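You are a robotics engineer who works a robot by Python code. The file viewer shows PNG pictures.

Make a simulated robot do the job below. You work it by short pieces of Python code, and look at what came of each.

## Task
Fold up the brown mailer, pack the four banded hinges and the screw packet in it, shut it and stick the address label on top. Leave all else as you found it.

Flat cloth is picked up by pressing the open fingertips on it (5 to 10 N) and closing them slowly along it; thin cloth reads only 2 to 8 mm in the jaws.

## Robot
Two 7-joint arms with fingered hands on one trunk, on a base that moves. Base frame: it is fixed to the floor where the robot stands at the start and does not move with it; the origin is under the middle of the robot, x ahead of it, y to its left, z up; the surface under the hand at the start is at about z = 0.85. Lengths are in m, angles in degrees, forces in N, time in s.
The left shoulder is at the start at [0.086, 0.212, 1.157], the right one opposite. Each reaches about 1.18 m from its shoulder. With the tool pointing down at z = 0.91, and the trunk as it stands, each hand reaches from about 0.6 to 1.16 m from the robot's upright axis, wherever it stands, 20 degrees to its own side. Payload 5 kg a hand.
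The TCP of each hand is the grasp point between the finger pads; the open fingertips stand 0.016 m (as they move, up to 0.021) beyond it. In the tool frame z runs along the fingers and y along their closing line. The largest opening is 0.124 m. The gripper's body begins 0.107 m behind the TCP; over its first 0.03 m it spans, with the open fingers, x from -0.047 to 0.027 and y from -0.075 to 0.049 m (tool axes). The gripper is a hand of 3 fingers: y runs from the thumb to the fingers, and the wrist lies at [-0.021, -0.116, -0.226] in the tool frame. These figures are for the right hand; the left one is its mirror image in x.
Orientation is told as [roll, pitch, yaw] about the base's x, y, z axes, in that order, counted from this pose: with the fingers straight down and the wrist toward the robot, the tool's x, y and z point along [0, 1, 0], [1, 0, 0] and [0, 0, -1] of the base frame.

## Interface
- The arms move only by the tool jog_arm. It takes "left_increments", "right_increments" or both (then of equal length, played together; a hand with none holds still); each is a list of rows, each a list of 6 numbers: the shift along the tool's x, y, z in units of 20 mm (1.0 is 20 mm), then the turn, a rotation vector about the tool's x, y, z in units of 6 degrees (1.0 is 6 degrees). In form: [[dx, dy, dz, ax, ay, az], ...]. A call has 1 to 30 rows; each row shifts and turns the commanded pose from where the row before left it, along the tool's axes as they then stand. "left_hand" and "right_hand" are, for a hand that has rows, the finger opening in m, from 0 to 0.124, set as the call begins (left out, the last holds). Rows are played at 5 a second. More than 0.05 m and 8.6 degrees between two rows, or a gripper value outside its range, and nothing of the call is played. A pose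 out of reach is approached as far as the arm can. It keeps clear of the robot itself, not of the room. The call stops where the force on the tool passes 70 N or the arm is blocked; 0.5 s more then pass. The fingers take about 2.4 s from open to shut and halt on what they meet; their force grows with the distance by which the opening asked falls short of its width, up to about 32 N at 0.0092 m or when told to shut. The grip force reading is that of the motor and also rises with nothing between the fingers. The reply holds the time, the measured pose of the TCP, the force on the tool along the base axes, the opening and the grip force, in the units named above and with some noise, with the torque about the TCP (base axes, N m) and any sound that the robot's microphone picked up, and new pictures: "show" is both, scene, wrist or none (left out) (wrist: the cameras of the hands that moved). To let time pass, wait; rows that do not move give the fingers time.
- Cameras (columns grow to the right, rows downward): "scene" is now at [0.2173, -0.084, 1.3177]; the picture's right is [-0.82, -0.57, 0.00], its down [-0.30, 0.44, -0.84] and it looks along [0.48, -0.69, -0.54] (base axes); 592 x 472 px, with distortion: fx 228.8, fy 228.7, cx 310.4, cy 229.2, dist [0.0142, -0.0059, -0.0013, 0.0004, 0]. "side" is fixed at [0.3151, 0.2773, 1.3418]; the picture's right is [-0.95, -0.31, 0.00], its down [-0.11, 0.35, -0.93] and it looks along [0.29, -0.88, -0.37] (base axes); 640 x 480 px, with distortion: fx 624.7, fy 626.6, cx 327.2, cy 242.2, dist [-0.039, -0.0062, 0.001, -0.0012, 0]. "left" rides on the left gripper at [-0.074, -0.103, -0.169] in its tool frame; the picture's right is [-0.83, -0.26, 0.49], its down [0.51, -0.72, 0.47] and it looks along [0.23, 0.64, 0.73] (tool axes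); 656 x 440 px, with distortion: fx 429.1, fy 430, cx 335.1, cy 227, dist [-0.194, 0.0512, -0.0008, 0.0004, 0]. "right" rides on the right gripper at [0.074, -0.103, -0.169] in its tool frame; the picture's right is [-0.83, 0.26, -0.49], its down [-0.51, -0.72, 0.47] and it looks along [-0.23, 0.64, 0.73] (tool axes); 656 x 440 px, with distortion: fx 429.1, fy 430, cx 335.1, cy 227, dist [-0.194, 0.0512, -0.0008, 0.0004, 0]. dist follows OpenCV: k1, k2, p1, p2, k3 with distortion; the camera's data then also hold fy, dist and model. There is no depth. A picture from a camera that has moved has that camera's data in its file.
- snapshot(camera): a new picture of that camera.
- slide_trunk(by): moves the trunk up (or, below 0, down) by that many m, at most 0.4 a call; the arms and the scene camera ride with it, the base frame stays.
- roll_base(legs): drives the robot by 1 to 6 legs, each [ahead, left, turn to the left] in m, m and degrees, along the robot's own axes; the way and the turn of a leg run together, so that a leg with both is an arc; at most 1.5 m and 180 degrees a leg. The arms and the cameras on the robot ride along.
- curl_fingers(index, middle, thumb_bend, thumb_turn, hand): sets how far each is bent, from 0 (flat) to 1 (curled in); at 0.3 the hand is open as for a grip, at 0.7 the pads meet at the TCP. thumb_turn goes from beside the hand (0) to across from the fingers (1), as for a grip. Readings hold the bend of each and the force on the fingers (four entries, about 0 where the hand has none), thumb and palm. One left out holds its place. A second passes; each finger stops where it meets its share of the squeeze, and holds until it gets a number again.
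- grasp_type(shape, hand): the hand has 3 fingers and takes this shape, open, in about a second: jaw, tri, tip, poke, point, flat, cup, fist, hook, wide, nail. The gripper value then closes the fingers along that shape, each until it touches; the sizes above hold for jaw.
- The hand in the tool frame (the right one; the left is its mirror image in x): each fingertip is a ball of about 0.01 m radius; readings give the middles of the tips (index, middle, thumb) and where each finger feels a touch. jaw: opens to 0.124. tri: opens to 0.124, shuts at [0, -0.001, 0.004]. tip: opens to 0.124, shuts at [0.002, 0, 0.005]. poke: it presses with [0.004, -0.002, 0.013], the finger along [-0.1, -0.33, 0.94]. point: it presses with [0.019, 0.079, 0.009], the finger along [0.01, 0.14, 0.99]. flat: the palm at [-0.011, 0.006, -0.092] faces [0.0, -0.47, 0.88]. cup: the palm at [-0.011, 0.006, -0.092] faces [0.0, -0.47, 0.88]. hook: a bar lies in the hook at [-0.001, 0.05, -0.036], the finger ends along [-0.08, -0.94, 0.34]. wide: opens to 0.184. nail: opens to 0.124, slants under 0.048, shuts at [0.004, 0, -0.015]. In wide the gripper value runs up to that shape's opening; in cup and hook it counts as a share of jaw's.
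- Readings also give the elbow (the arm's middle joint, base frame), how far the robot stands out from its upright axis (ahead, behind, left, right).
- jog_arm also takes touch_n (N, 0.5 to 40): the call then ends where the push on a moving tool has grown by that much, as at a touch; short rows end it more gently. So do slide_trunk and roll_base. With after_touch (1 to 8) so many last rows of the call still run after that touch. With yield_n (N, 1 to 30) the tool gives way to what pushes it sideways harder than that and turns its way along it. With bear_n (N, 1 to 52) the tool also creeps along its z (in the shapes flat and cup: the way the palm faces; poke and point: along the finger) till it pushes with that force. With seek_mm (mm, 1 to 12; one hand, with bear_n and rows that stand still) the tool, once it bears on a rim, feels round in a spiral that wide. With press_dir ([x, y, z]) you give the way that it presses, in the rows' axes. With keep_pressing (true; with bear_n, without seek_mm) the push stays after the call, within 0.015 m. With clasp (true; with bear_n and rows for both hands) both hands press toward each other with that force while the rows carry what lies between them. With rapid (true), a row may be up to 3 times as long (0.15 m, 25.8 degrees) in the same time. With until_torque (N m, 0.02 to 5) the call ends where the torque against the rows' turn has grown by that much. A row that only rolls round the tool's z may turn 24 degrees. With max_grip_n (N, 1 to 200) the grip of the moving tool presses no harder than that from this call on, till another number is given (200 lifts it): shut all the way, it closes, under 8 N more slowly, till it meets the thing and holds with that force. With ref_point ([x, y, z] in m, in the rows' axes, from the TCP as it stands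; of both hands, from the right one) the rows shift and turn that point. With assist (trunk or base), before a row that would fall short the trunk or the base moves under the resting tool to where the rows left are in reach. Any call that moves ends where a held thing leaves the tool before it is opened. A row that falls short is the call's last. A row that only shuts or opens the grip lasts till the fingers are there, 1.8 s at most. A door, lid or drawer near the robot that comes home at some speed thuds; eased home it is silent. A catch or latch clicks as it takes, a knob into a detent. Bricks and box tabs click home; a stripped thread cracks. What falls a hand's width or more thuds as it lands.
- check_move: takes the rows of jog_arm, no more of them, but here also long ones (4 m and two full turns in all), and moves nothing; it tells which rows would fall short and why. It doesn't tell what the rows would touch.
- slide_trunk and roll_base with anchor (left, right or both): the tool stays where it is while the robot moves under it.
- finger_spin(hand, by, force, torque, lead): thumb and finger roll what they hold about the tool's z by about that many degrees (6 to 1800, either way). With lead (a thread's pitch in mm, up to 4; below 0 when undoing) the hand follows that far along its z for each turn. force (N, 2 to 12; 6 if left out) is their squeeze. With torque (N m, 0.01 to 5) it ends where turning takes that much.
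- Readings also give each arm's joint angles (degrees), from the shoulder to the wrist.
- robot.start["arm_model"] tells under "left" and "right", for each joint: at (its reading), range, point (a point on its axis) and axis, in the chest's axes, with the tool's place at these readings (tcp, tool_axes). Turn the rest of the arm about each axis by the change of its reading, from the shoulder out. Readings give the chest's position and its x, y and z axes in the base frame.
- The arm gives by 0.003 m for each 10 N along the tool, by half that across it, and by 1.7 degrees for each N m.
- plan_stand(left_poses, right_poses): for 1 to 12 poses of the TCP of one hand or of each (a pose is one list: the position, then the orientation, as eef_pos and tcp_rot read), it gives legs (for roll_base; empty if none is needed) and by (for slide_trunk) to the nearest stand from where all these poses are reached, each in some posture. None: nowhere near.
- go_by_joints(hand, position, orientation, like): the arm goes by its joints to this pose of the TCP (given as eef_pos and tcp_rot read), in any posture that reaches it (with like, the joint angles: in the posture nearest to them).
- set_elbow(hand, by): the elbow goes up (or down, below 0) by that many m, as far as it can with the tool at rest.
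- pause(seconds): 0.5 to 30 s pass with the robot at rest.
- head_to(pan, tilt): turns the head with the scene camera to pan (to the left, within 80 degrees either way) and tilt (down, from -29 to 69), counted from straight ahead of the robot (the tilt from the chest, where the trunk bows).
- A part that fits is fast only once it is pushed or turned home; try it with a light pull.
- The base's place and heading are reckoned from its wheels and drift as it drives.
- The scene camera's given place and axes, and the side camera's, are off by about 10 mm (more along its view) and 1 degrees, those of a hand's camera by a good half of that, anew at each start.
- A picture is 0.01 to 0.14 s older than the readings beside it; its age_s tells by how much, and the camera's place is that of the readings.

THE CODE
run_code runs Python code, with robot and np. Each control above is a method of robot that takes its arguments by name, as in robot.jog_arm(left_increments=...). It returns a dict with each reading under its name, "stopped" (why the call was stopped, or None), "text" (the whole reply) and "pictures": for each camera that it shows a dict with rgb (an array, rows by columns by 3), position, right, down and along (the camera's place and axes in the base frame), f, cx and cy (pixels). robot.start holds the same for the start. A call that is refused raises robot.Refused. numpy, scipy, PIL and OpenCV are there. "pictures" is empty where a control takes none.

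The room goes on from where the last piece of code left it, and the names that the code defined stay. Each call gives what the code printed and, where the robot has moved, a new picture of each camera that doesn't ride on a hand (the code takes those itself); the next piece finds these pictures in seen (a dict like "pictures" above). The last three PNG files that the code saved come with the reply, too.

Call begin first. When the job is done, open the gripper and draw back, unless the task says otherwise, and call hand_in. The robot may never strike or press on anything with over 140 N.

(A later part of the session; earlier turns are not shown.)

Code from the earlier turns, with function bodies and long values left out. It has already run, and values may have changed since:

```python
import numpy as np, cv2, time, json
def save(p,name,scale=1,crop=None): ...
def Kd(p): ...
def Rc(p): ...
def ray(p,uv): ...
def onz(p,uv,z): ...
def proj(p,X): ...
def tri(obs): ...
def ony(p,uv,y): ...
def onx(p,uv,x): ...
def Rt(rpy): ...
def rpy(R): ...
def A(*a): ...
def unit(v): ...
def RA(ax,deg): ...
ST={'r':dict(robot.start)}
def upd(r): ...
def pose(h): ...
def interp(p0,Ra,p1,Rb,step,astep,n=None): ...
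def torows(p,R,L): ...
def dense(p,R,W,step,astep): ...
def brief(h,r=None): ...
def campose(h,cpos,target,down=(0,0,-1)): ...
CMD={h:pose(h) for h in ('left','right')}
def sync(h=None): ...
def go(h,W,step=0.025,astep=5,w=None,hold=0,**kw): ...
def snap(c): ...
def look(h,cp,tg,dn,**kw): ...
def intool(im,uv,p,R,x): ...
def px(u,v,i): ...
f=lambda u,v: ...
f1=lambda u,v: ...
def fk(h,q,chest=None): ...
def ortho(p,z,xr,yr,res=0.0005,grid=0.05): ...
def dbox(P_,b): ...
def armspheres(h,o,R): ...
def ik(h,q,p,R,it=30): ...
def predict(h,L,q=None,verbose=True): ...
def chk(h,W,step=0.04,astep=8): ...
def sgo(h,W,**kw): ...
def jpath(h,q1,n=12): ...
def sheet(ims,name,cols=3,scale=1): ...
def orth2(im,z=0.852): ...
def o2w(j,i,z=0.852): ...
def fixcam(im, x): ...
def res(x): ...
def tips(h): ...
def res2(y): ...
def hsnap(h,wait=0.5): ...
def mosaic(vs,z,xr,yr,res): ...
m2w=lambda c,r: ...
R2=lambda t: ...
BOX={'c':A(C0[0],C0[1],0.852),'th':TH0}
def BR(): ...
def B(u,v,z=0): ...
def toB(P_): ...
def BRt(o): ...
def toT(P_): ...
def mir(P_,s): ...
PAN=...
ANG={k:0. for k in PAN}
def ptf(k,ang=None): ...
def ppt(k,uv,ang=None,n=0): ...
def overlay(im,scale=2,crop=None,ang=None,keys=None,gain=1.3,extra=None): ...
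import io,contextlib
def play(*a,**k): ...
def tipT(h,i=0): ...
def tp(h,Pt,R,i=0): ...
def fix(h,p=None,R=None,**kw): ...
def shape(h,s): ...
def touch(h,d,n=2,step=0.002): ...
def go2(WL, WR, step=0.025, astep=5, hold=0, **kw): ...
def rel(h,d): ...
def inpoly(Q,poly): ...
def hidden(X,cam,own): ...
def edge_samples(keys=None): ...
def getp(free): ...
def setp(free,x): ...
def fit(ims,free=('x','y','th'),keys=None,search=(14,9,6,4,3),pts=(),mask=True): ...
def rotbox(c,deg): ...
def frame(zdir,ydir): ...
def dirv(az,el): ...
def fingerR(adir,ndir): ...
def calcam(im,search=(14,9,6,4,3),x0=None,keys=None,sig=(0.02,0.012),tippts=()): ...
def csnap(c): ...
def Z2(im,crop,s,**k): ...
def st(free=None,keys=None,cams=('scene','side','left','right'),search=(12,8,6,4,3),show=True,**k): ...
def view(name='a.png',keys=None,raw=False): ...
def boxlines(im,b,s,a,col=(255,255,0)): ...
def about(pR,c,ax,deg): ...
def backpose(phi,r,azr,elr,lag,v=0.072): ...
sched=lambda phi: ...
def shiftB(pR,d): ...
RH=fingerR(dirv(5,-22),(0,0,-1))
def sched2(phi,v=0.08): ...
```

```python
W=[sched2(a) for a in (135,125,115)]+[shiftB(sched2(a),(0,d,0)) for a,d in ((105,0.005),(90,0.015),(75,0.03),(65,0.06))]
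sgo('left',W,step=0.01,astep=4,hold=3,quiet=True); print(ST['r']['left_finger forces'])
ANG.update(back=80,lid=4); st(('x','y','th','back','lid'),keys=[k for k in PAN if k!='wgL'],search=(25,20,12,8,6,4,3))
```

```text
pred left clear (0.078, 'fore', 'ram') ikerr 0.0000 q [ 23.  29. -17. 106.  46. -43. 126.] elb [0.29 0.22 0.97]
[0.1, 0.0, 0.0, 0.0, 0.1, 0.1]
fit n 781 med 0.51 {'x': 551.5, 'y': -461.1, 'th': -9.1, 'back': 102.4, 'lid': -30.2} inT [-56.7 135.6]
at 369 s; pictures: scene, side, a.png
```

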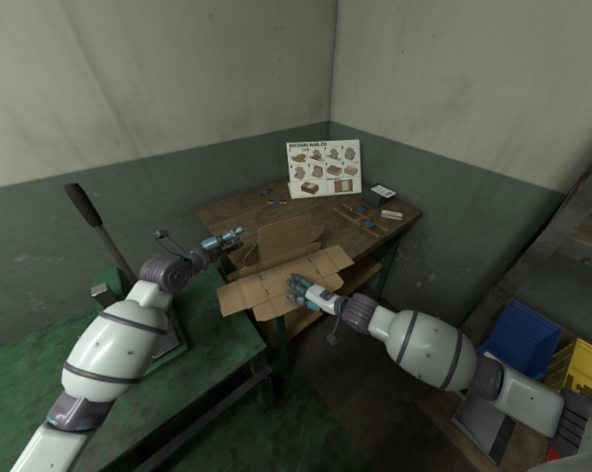

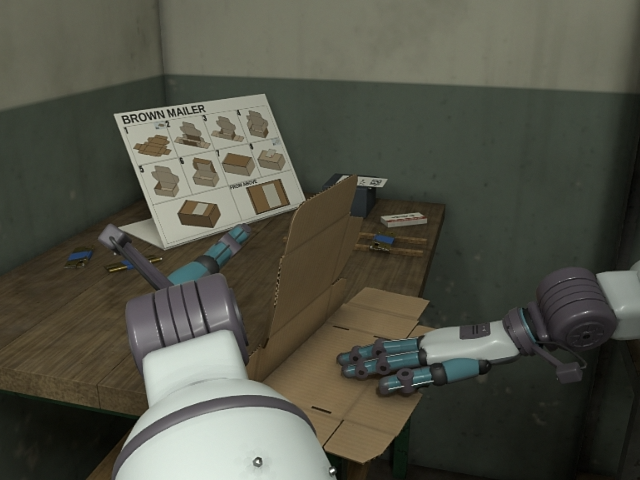

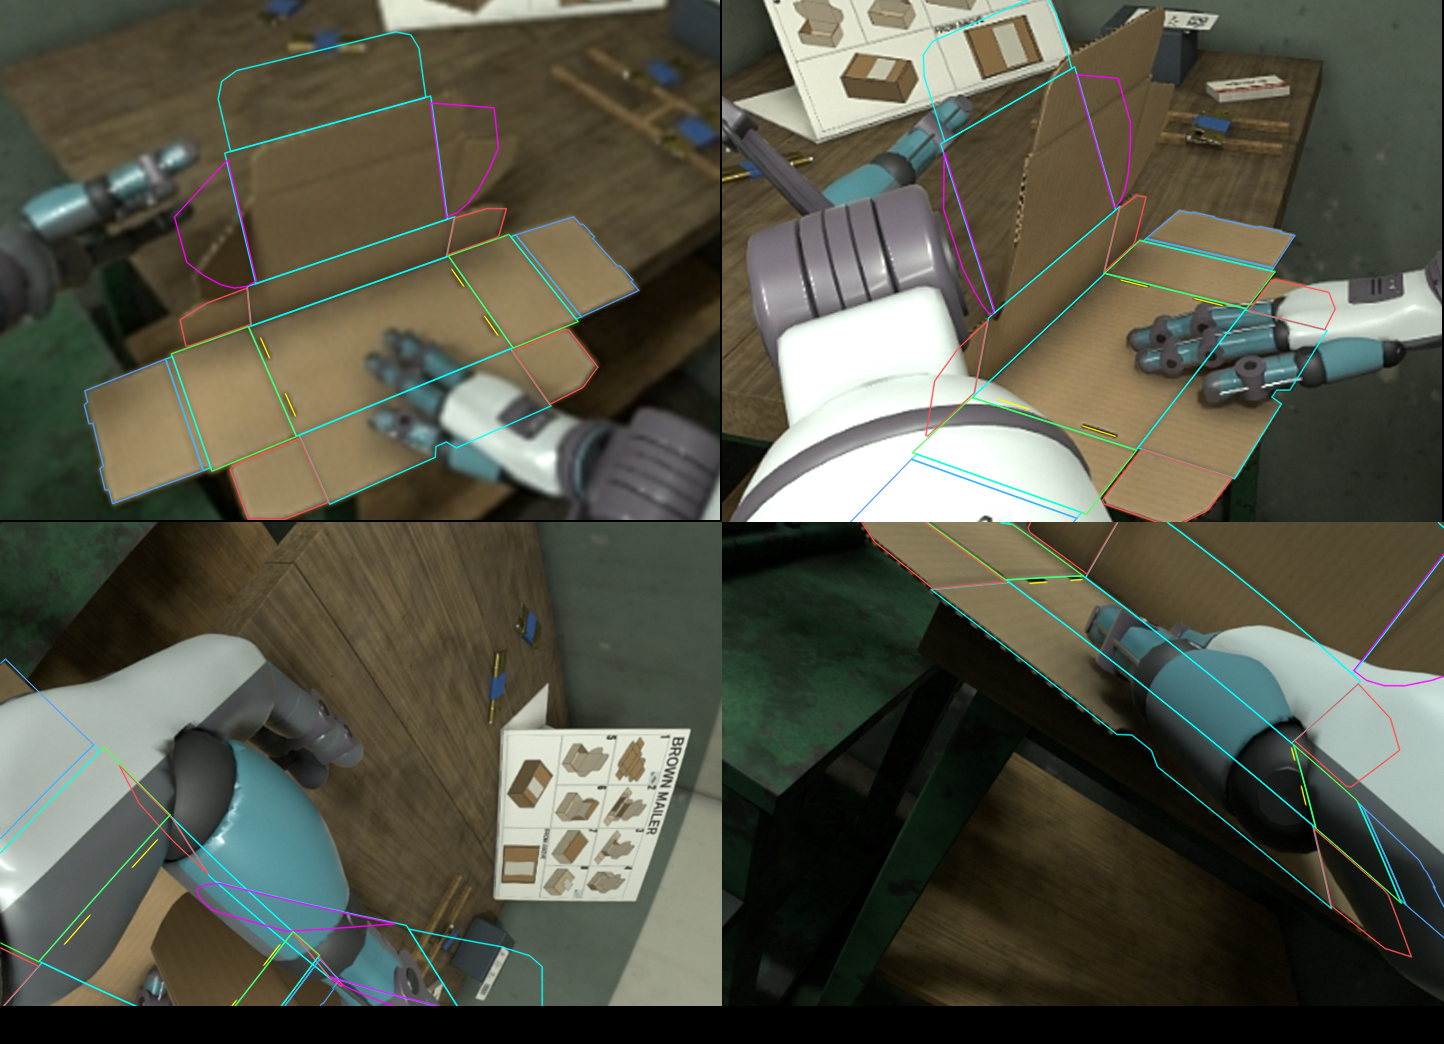

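```python
ANG.update(back=102,lid=2,wgL=20); st(('back','lid','tuck','wgL','ebL','ebR','wgR'),search=(8,6,4,3))
```

```text
fit n 826 med 0.50 {'back': 101.9, 'lid': 2.1, 'tuck': -1.3, 'wgL': 29.9, 'ebL': 3.6, 'ebR': 1.4, 'wgR': 0.3} inT [-56.7 135.6]
at 369 s; pictures: a.png
```

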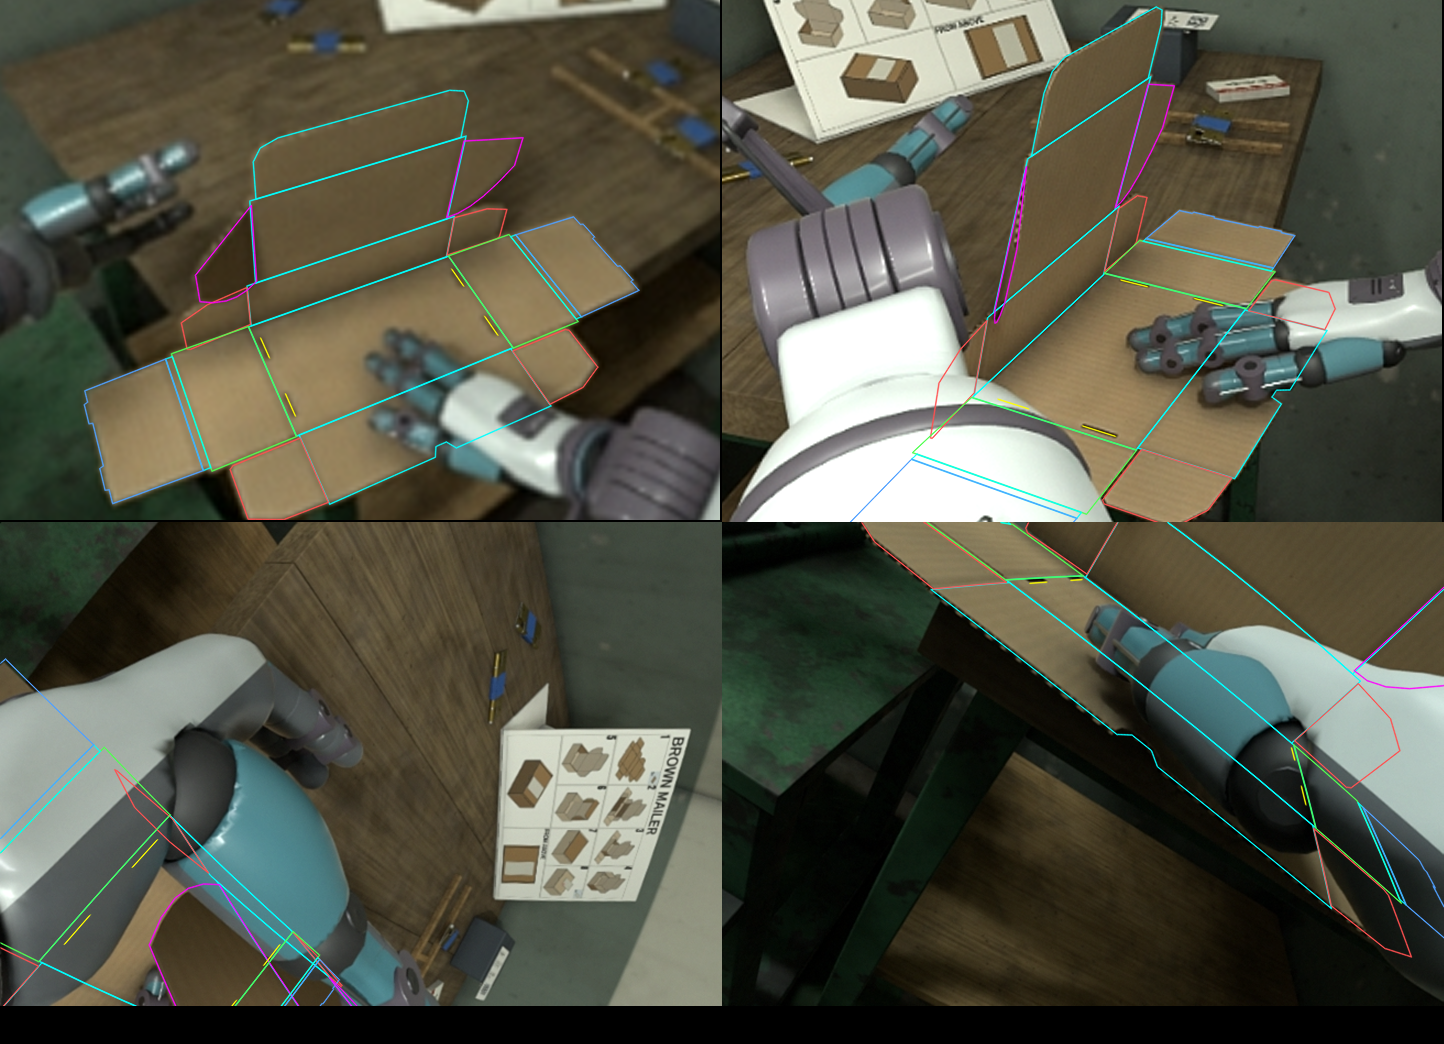

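```python
ANG.update(ebL=0,ebR=0,tuck=0,wgR=0)
def paxes(k,ang=None): return BR()@ptf(k,ang)[0]   # columns: flat u, flat v, inner normal
def wingpinch(wg,up=0.0,uv=(228,135)):
    a=dict(ANG,wgL=wg); Q=paxes('wgL',a)
    return (ppt('wgL',uv,a)[0]+Q[:,0]*(up+0.004),frame(-Q[:,0],-Q[:,2]))
sgo('left',[rel('left',BR()@A(-0.02,0.05,0.02))],quiet=True)
w0=wingpinch(30,0.09)
mid=(w0[0]+A(-0.05,0.05,0.02),interp(*CMD['left'],*w0,1,1,2)[0][1])
sgo('left',[mid,w0],hold=1)
print(chk('left',[wingpinch(30),wingpinch(0),wingpinch(-25)]))
go('left',[wingpinch(30,0.05)],w=0.04,hold=4,quiet=True); fix('left')
st(cams=('scene','left'))
```

```text
pred left clear (0.062, 'cam', 'lever') ikerr 0.0000 q [ 19.  34. -13. 112.  50. -44. 126.] elb [0.27 0.26 0.98]
  pred left clear (0.087, 'cam', 'lever') ikerr 0.0001 q [  95.   31.  -96.  116.   42. -114.  130.] elb [0.54 0.07 1.33]
left pos [0.5597, -0.3338, 1.0955] rot [-6.5, -12.1, 21.3] F [-0.3, 0.6, -0.3] w 0.1181 ff [0.0, 0.0, 0.1, 0.0, 0.0, 0.0] elb [0.5422, 0.0692, 1.3178] q [92.7, 31.1, -93.1, 115.5, 40.7, -115.4, 127.9] 
   err mm [-1.6 -2.5  0.5] deg [ 0.6  0.2 -0.2]
  pred left clear (0.102, 'upper', 'lever') ikerr 0.0000 q [  98.   43. -109.  114.   27.  -66.   86.] elb [0.53 0.17 1.35]
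True
at 377 s; pictures: scene, side, a.png
```

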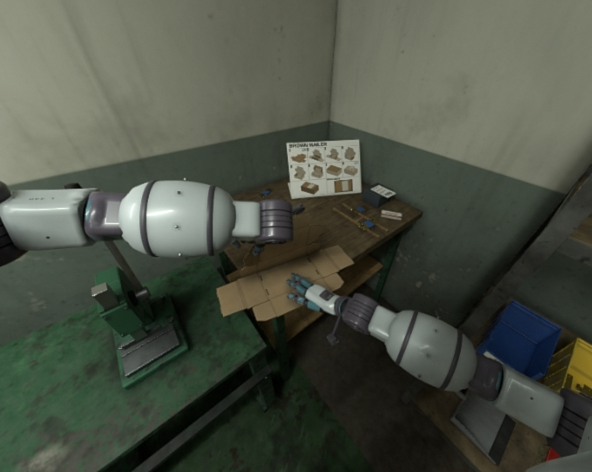

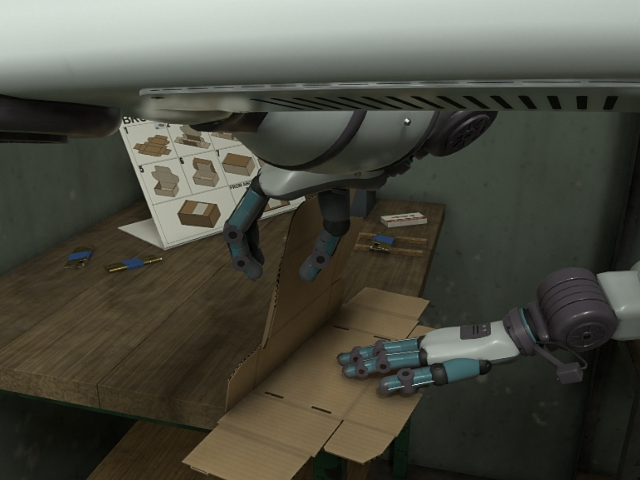

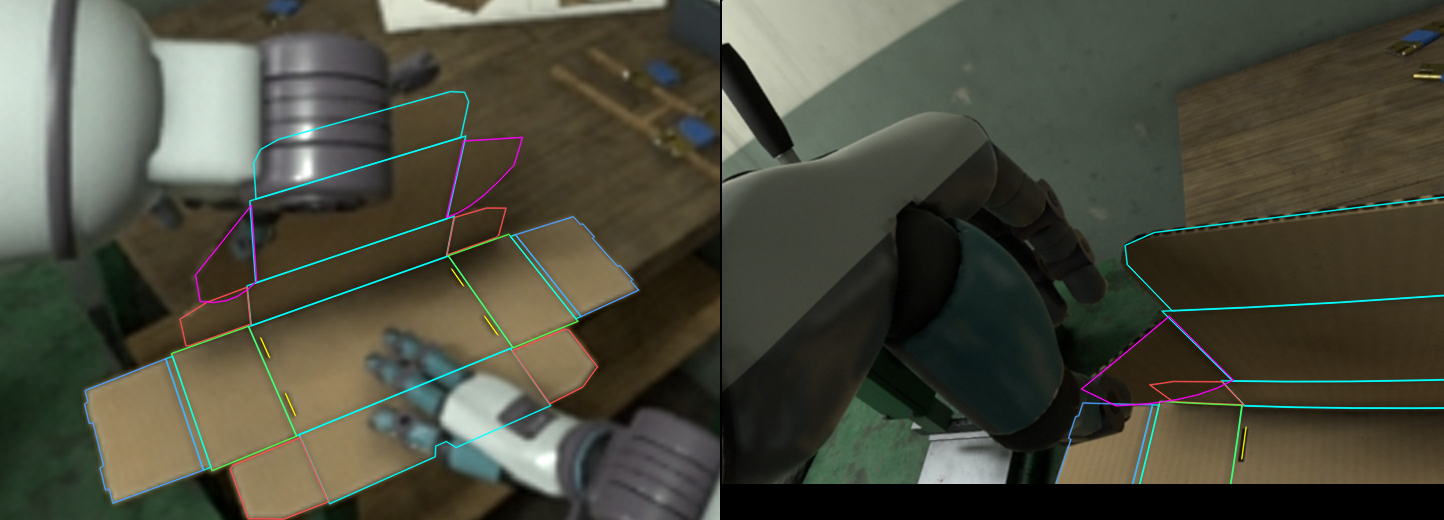

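```python
go('left',[wingpinch(30)],step=0.006,touch_n=2,quiet=True)
go('left',[CMD['left']],w=0.0,hold=7,max_grip_n=24)
go('left',[wingpinch(a) for a in (20,10,0,-10,-22)],step=0.004,astep=4,hold=4)
ANG['wgL']=-15; st(('back','lid','wgL'),cams=('scene','side','left'),show=False,keys=('wgL','lid','tuck','wgR','ebL'))
go('left',[wingpinch(a) for a in (-10,0)],step=0.004,astep=4,quiet=True)
go('left',[CMD['left']],w=0.05,hold=5,quiet=True)
go('left',[wingpinch(0,0.06)],step=0.01,quiet=True)
ANG['wgL']=3; st(('back','lid','wgL'),cams=('scene','side','left'))
```

```text
left pos [0.5834, -0.3346, 1.0066] rot [-7.3, -12.1, 21.6] F [1.3, 1.7, 0.4] w 0.0001 ff [14.7, 7.8, 0.1, 0.0, 21.4, 0.0] elb [0.539, 0.0636, 1.3165] q [93.0, 30.1, -104.6, 110.1, 38.4, -105.0, 134.2] 
   err mm [ 0.5  0.1 -1. ] deg [-0.2 -0.  -0.1]
left pos [0.6191, -0.3383, 1.0145] rot [5.4, -13.1, -31.5] F [0.3, -2.1, -5.3] w 0.0001 ff [16.3, 4.4, 0.0, 0.0, 20.5, 0.1] elb [0.5348, 0.1522, 1.3814] q [103.2, 40.7, -115.9, 114.4, 27.8, -66.4, 93.5] 
   err mm [ 3.1 -0.7 -1.4] deg [-0.  -0.1  0.2]
fit n 280 med 0.88 {'back': 102.2, 'lid': -1.0, 'wgL': -15.5} inT [-56.7 135.6]
fit n 828 med 1.00 {'back': 102.9, 'lid': -2.0, 'wgL': -1.2} inT [-56.7 135.6]
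at 395 s; pictures: scene, side, a.png
```

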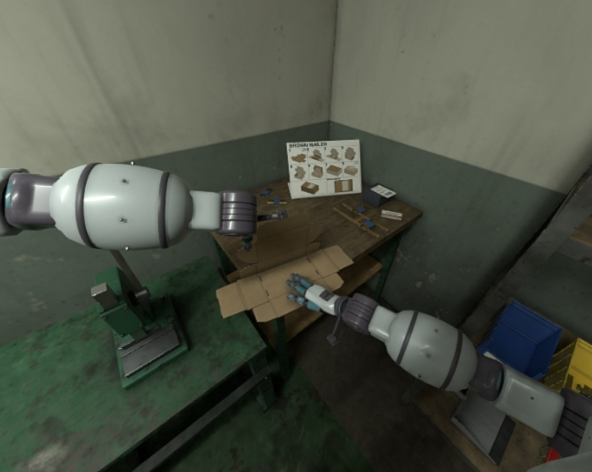

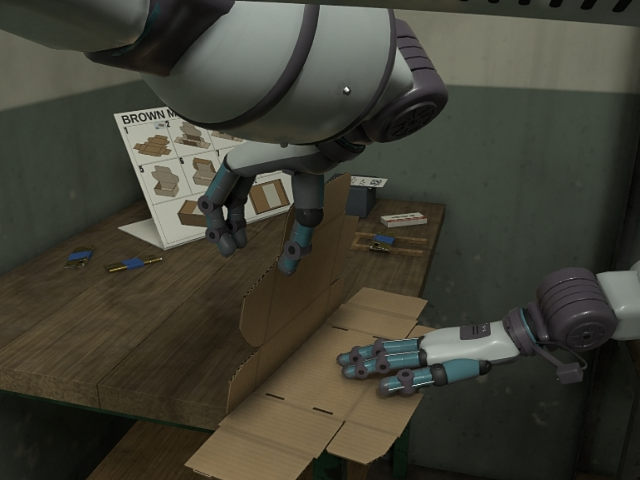

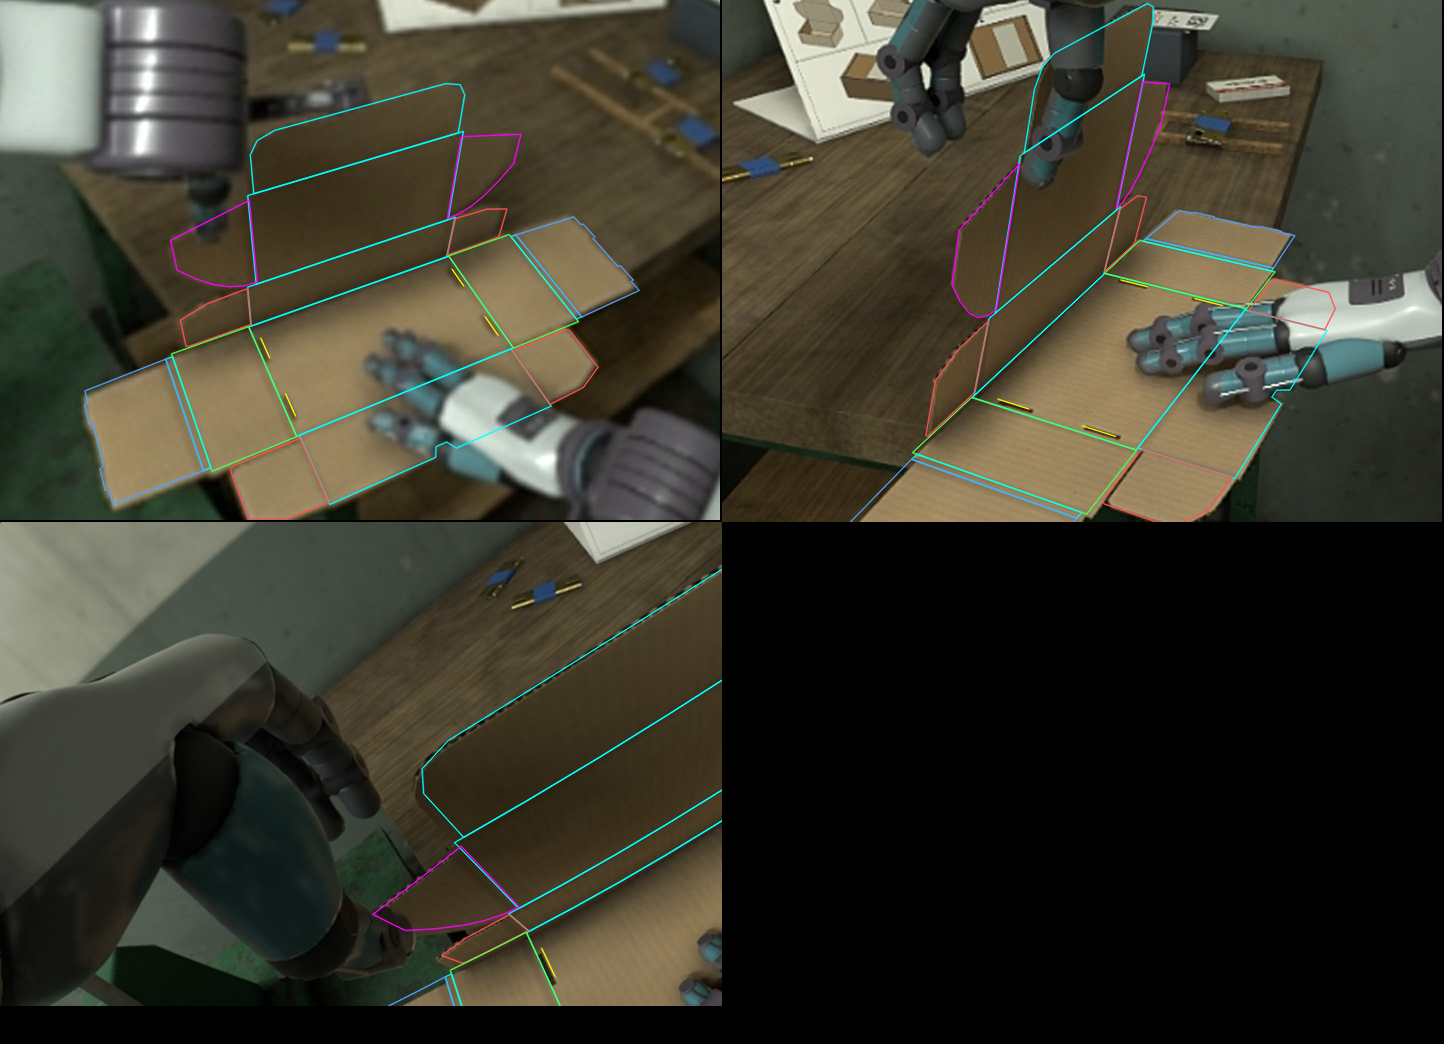

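```python
ANG.update(back=102,lid=0,wgL=0)
go('left',[rel('left',BR()@A(-0.05,0.04,0.0))],w=0.0,hold=2,quiet=True)
Rk=BRt((0,-50,-30))
def inpush(phi,r=0.15,v=0.05,off=0.012): return tp('left',B(0.0673,v,0)+BR()@RA((0,-1,0),phi)@A(r,0,off),Rk,1)
sgo('left',[tp('left',B(-0.04,0.11,0.19),Rk,1),inpush(102,off=0.04)],quiet=True); fix('left')
sgo('left',[inpush(a) for a in (100,90,80,70,62,55)],step=0.006,hold=3); print(ST['r']['left_mean force'],ST['r'].get('left_touch'))
ANG.update(back=58,lid=-7); st(('x','y','th','back','lid'),cams=('scene','side','left','right'),show=False)
go('left',[inpush(a) for a in (65,75,85,95)]+[inpush(100,off=0.05)],step=0.01,hold=2,quiet=True)
ANG.update(back=90,lid=-1); st(('x','y','th','back','lid'),cams=('scene','side','left','right'),search=(20,12,8,6,4,3))
```

```text
pred left clear (0.104, 'upper', 'lever') ikerr 0.0000 q [  91.   32. -126.  116.  -28.  -84.  122.] elb [0.53 0.08 1.29]
  pred left clear (0.091, 'fore', 'lever') ikerr 0.0000 q [  89.   34. -118.   97.  -29.  -63.  125.] elb [0.53 0.1  1.28]
left pos [0.6875, -0.4453, 0.9812] rot [0.4, -49.9, -39.4] F [0.0, 0.5, 0.3] w 0.0 ff [0.0, 0.1, 0.1, 0.0, 0.0, 0.0] elb [0.5323, 0.0966, 1.2828] q [89.4, 33.6, -118.7, 97.4, -28.8, -63.0, 124.5] 
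   err mm [-1.5 -0.4 -1.7] deg [ 0.3 -0.1  0. ]
[-0.75, 0.09, 0.28] [[-0.0093, -0.0023, 0.004], [0.0152, -0.0012, 0.004], [0.0002, -0.0048, 0.0026]]
fit n 842 med 0.49 {'x': 550.8, 'y': -459.4, 'th': -8.0, 'back': 55.7, 'lid': -1.7} inT [-57.3 137.3]
fit n 770 med 0.49 {'x': 551.0, 'y': -458.8, 'th': -8.0, 'back': 65.8, 'lid': -1.0} inT [-57.  137.9]
at 412 s; pictures: scene, side, a.png
```

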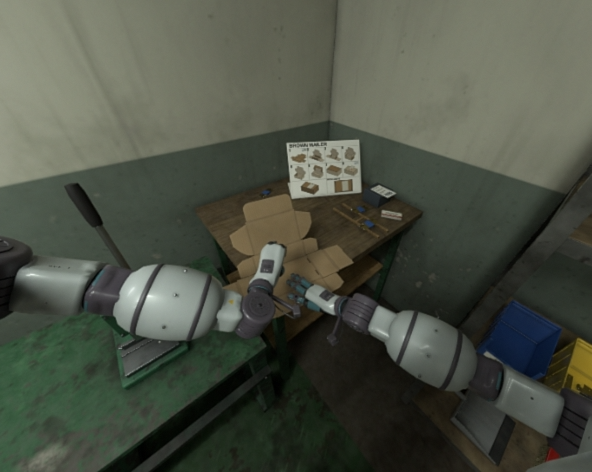

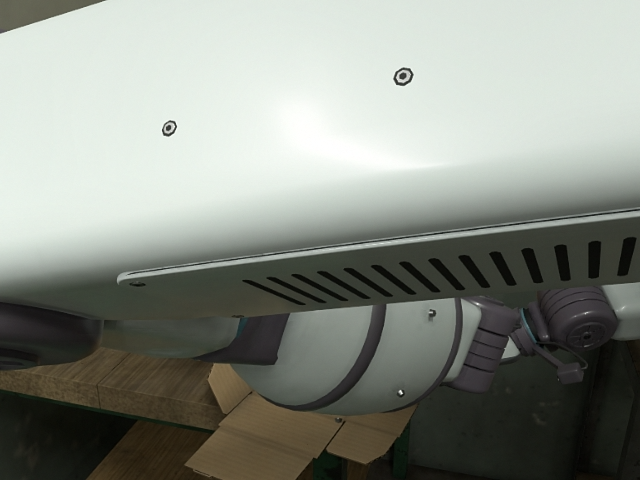

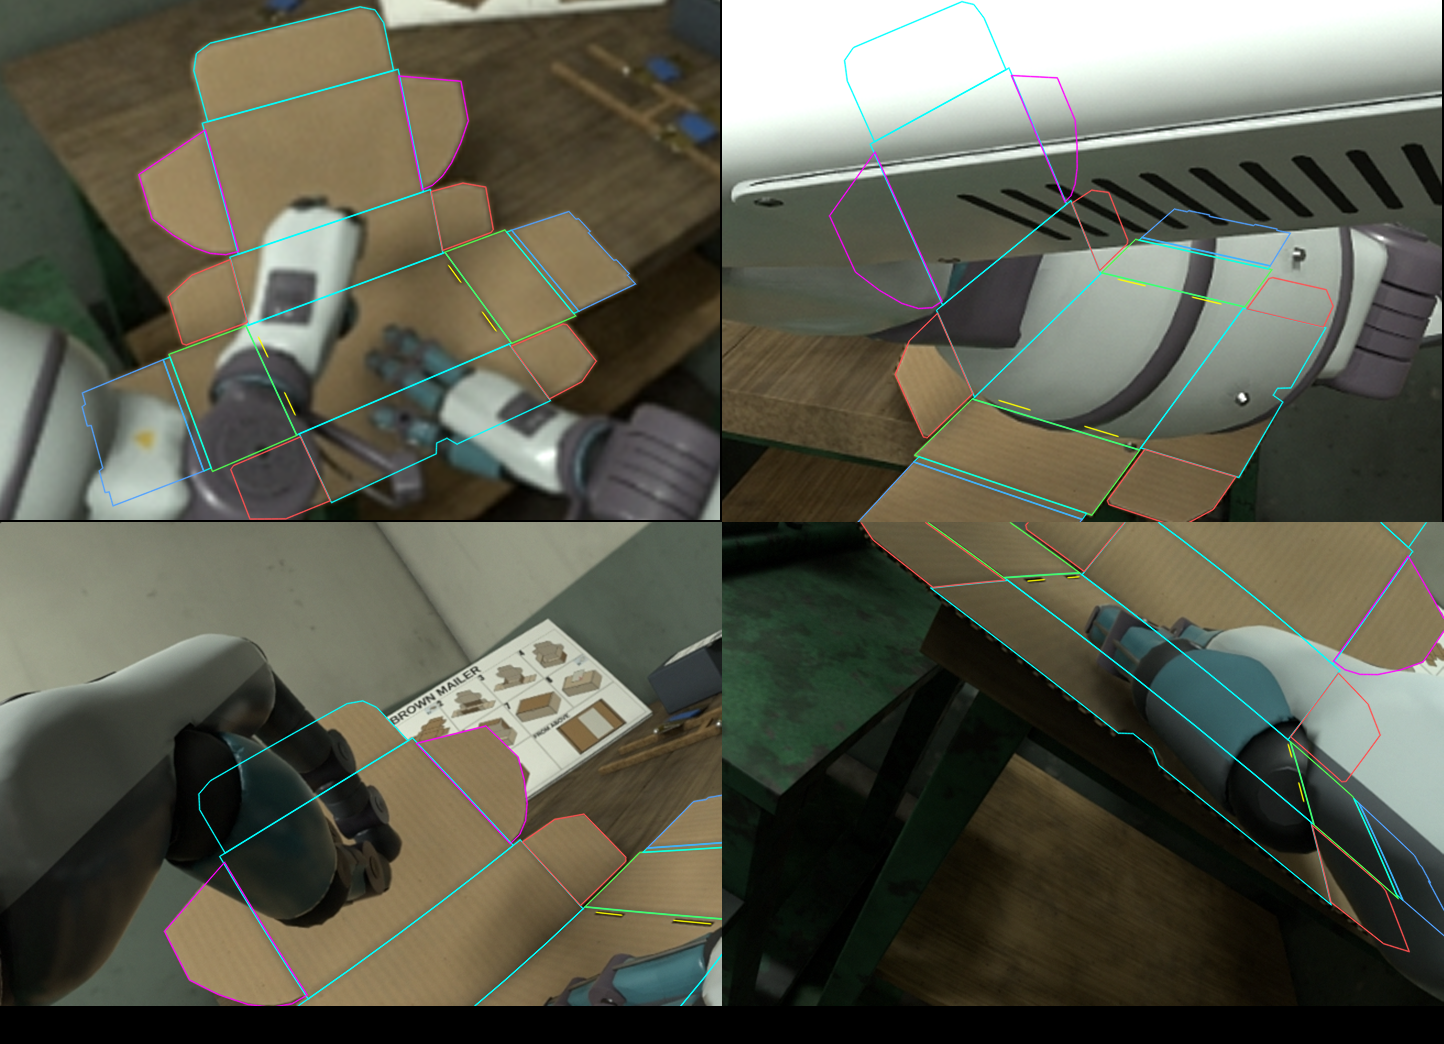

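```python
Rl=BR()@RA((1,0,0),-1.2)@Rt((0,0,-90))
sgo('left',[(B(-0.02,0.06,0.17),BRt((0,-20,-60))),(B(0.02,0.0,0.13),Rl)],w=0.11,quiet=True)
sgo('left',[(B(0.022,0.0,0.03),Rl)],quiet=True,hold=1); fix('left')
touch('left',(0,0,-0.03)); go('left',[rel('left',(0,0,-0.005))],step=0.002,hold=3); print(toB(tips('left')))
sync('right'); go('right',[rel('right',(0,0,0.028))],step=0.004,quiet=True)
RH2=fingerR(dirv(BOX['th']+8,-12),(0,0,-1))
st(('x','y','th','back'),cams=('scene','left','right'),search=(6,4,3),show=False)
sgo('right',[tp('right',B(-0.17,-0.03,0.03),RH,1),tp('right',B(-0.175,-0.03,-0.028),RH2,1)],quiet=True); fix('right')
go('right',[tp('right',B(-0.123,-0.03,-0.028),RH2,1)],step=0.005,touch_n=2.5); print(toT(tips('right')))
st(cams=('scene','left'))
```

```text
pred left clear (0.094, 'fore', 'lever') ikerr 0.0000 q [ 120.   15. -147.   87.    2.   15.  104.] elb [ 0.5  -0.04  1.51]
  pred left clear (0.122, 'fore', 'lever') ikerr 0.0000 q [ 109.   15. -144.   81.   -1.   13.  101.] elb [ 0.52 -0.05  1.42]
left pos [0.575, -0.462, 0.8688] rot [0.0, -0.7, -98.0] F [0.6, -0.4, 0.0] w 0.1105 ff [0.0, 0.5, 0.1, 0.0, 0.1, 0.1] elb [0.5212, -0.0559, 1.4111] q [107.8, 14.4, -144.4, 79.7, -0.6, 13.1, 100.6] STOP stopped in row 8 (left hand): the force on the tool changed by as much as was asked
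   err mm [ 2.2 -0.1 16.8] deg [ 0.5 -0.1  0. ]
left pos [0.5734, -0.4622, 0.8671] rot [0.3, -1.3, -98.1] F [-0.4, 0.8, 8.8] w 0.1095 ff [0.1, 6.9, 0.1, 0.0, 2.2, 0.0] elb [0.5205, -0.051, 1.4089] q [107.3, 14.9, -143.8, 79.7, -0.8, 12.8, 99.9] 
   err mm [-1.6 -0.2  3.3] deg [-0.6 -0.2 -0.1]
[[ 0.014  -0.0643  0.0122]
 [ 0.0381 -0.0651  0.0119]
 [ 0.0222  0.0669  0.0103]]
fit n 579 med 0.50 {'x': 550.8, 'y': -459.2, 'th': -8.4, 'back': 66.7} inT [-57.3 137.6]
  pred right clear (0.137, 'upper', 'shelf') ikerr 0.0001 q [ -6.  46. -31. 116.  -9. -19.  41.] elb [-0.35 -0.54  1.03]
right pos [0.3182, -0.4544, 0.748] rot [0.3, -25.7, -0.2] F [-0.3, -0.7, -0.1] w 0.0002 ff [0.1, 0.0, 0.0, 0.0, 0.0, 0.0] elb [-0.3043, -0.5605, 1.011] q [2.6, 43.8, -35.9, 112.9, -4.6, -21.2, 39.1] 
   err mm [0.9 0.6 2.4] deg [ 0.3 -0.  -0. ]
[[-0.195   0.1642 -0.0231]
 [-0.1829  0.1323 -0.0236]
 [-0.2499  0.2024 -0.0192]]
at 431 s; pictures: scene, side, a.png
```

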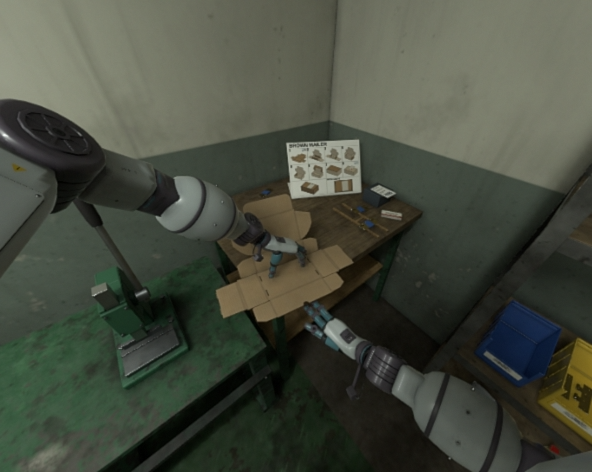

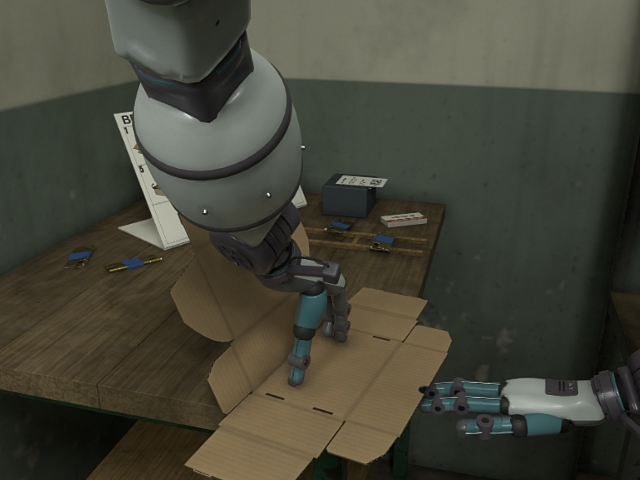

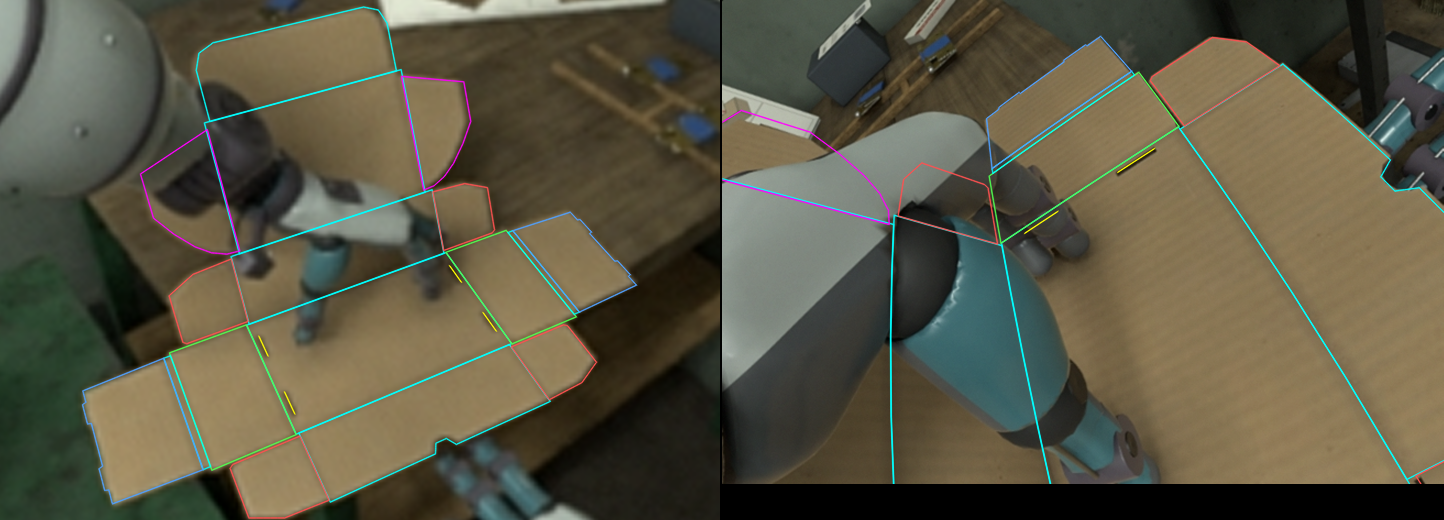

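```python
def hold(h,p,R,depth=0.007,above=0.012,**kw):
    """set fingers down at TCP xy of p and press"""
    go(h,[(A(p)+A(0,0,above),R)],hold=1,quiet=True,**kw); fix(h)
    with contextlib.redirect_stdout(io.StringIO()): touch(h,(0,0,-0.03))
    go(h,[rel(h,(0,0,-depth))],step=0.002,hold=3,quiet=True); print('hold',h,ST['r'][h+'_mean force'],ST['r'][h+'_finger forces'],(toB(tips(h))*1000).round().tolist())
Rl=BR()@RA((1,0,0),-2.0)@Rt((0,0,-90))
go('left',[rel('left',(0,0,0.014))],step=0.003,quiet=True)
hold('left',B(0.0,0,0.017),Rl,0.008)
def frontpush(phi,r=0.056,v=-0.03,off=0.0118):
    return tp('right',B(-0.0673,v,0)+BR()@RA((0,1,0),phi)@A(-r,0,-off),RH2,1)
for w in (range(0,31,5),range(35,71,5),range(75,109,3)):
    sgo('right',[frontpush(a) for a in w],step=0.005,hold=3,quiet=True); print(ST['r']['right_mean force'],ST['r']['right_finger forces'],ST['r'].get('right_touch'),ST['r']['left_finger forces'])
ANG['front']=105; st(('x','y','th','front'),search=(12,8,6,4,3))
```

```text
left pos [0.5739, -0.4614, 0.8728] rot [0.0, -0.7, -98.0] F [0.2, 0.3, -0.3] w 0.1105 ff [0.0, 0.0, 0.0, 0.0, 0.1, 0.0] elb [0.5178, -0.0491, 1.418] q [108.4, 14.6, -144.7, 80.4, -0.5, 13.1, 100.6] STOP stopped in row 5 (left hand): the held thing left the tool; the commanded pose is now the measured one
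   err mm [-1.1  0.6 -5. ] deg [0. 0. 0.]
hold left [0.64, -1.46, 15.74] [0.0, 4.0, 0.0, 0.0, 11.2, 0.1] [[-10.0, -64.0, 12.0], [13.0, -66.0, 13.0], [-2.0, 67.0, 11.0]]
  pred right clear (0.207, 'upper', 'shelf') ikerr 0.0000 q [  4.  47. -36. 118.  -2. -26.  39.] elb [-0.31 -0.58  1.03]
[-0.44, -0.05, -4.91] [0.1, 4.8, 0.1, 0.0, 0.0, 0.0] [None, [-0.0209, 0.138, -0.0315], None] [0.0, 2.5, 0.0, 0.0, 11.3, 0.0]
  pred right clear (0.192, 'upper', 'shelf') ikerr 0.0001 q [  9.  47. -38. 120.   2. -29.  38.] elb [-0.28 -0.59  1.03]
[-2.25, 0.37, -3.36] [0.0, 3.9, 0.0, 0.0, 0.0, 0.1] [None, [-0.0199, 0.1453, -0.0263], None] [0.1, 1.3, 0.1, 0.1, 11.8, 0.0]
  pred right clear (0.187, 'upper', 'shelf') ikerr 0.0001 q [ 14.  46. -40. 117.   5. -30.  37.] elb [-0.25 -0.6   1.02]
[-2.69, 1.72, 0.47] [0.0, 2.5, 0.1, 0.0, 0.0, 0.0] [None, [-0.0201, 0.1396, -0.0228], None] [0.0, 0.6, 0.1, 0.1, 11.1, 0.0]
fit n 941 med 0.51 {'x': 556.2, 'y': -461.0, 'th': -4.9, 'front': 100.2} inT [-52.  135.5]
at 447 s; pictures: scene, side, a.png
```

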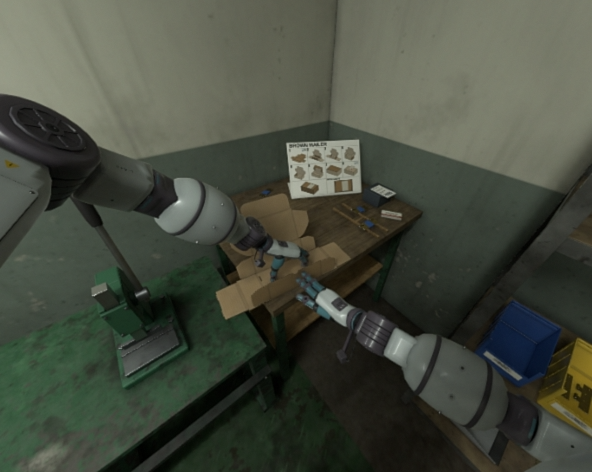

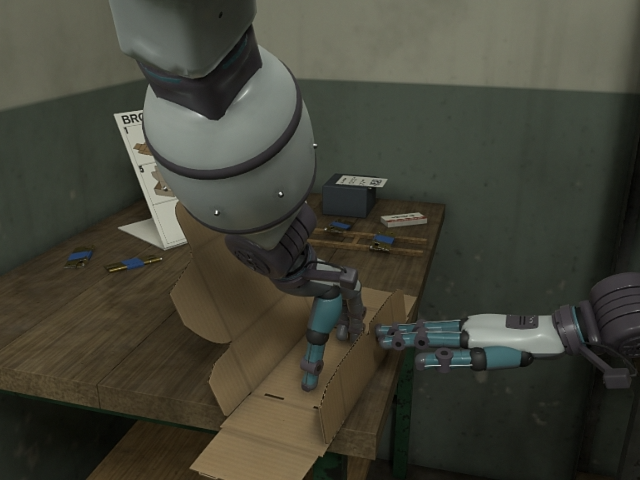

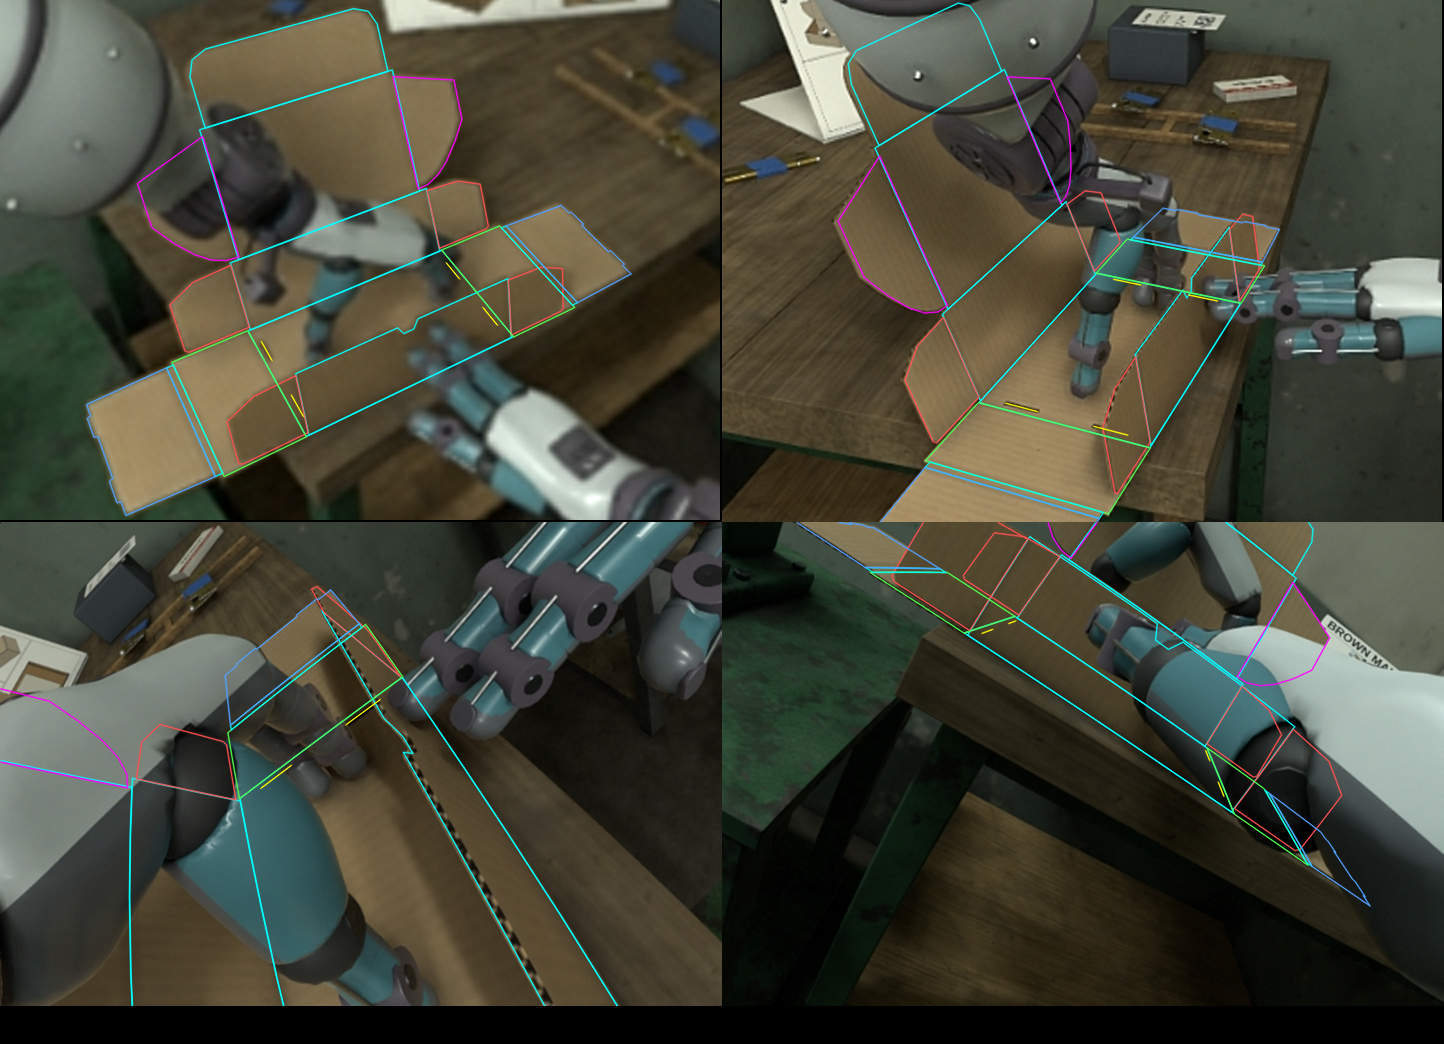

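```python
go('left',[about(CMD['left'],tips('left')[2],BR()@A(1,0,0),1.5)],hold=3)
RH2=fingerR(dirv(BOX['th']+5,-12),(0,0,-1))
go('right',[frontpush(a) for a in (103,106,109)],step=0.003,hold=3)
ANG['front']=108; st(('x','y','th','front'),search=(8,6,4,3),show=False)
go('right',[frontpush(a) for a in (100,90,80,70)],step=0.005,hold=3,quiet=True)
ANG['front']=90; st(('x','y','th','front'),search=(20,12,8,6,4,3),cams=('side','left'))
```

```text
left pos [0.5511, -0.459, 0.8684] rot [0.5, -1.2, -98.7] F [0.8, 1.9, 13.9] w 0.1078 ff [0.1, 11.3, 0.1, 0.0, 2.9, 0.1] elb [0.5221, -0.0527, 1.4146] q [108.1, 14.8, -144.2, 83.2, -0.5, 10.1, 99.5] 
   err mm [ 0.7 -1.1  9.9] deg [-0.9 -0.3 -0.3]
right pos [0.3899, -0.4703, 0.8298] rot [0.1, -26.1, -0.1] F [-2.7, 1.4, -0.2] w 0.0002 ff [0.1, 2.9, 0.0, 0.0, 0.1, 0.1] elb [-0.2407, -0.6037, 1.0214] q [15.2, 45.1, -40.0, 116.0, 5.9, -30.2, 36.0] 
   err mm [ 1.7 -0.8  3.9] deg [ 0.1 -0.4 -0.1]
fit n 936 med 0.51 {'x': 556.4, 'y': -460.6, 'th': -4.9, 'front': 107.8} inT [-51.7 135.8]
fit n 431 med 0.98 {'x': 556.0, 'y': -459.6, 'th': -5.0, 'front': 88.0} inT [-52.1 136.9]
at 453 s; pictures: scene, side, a.png
```

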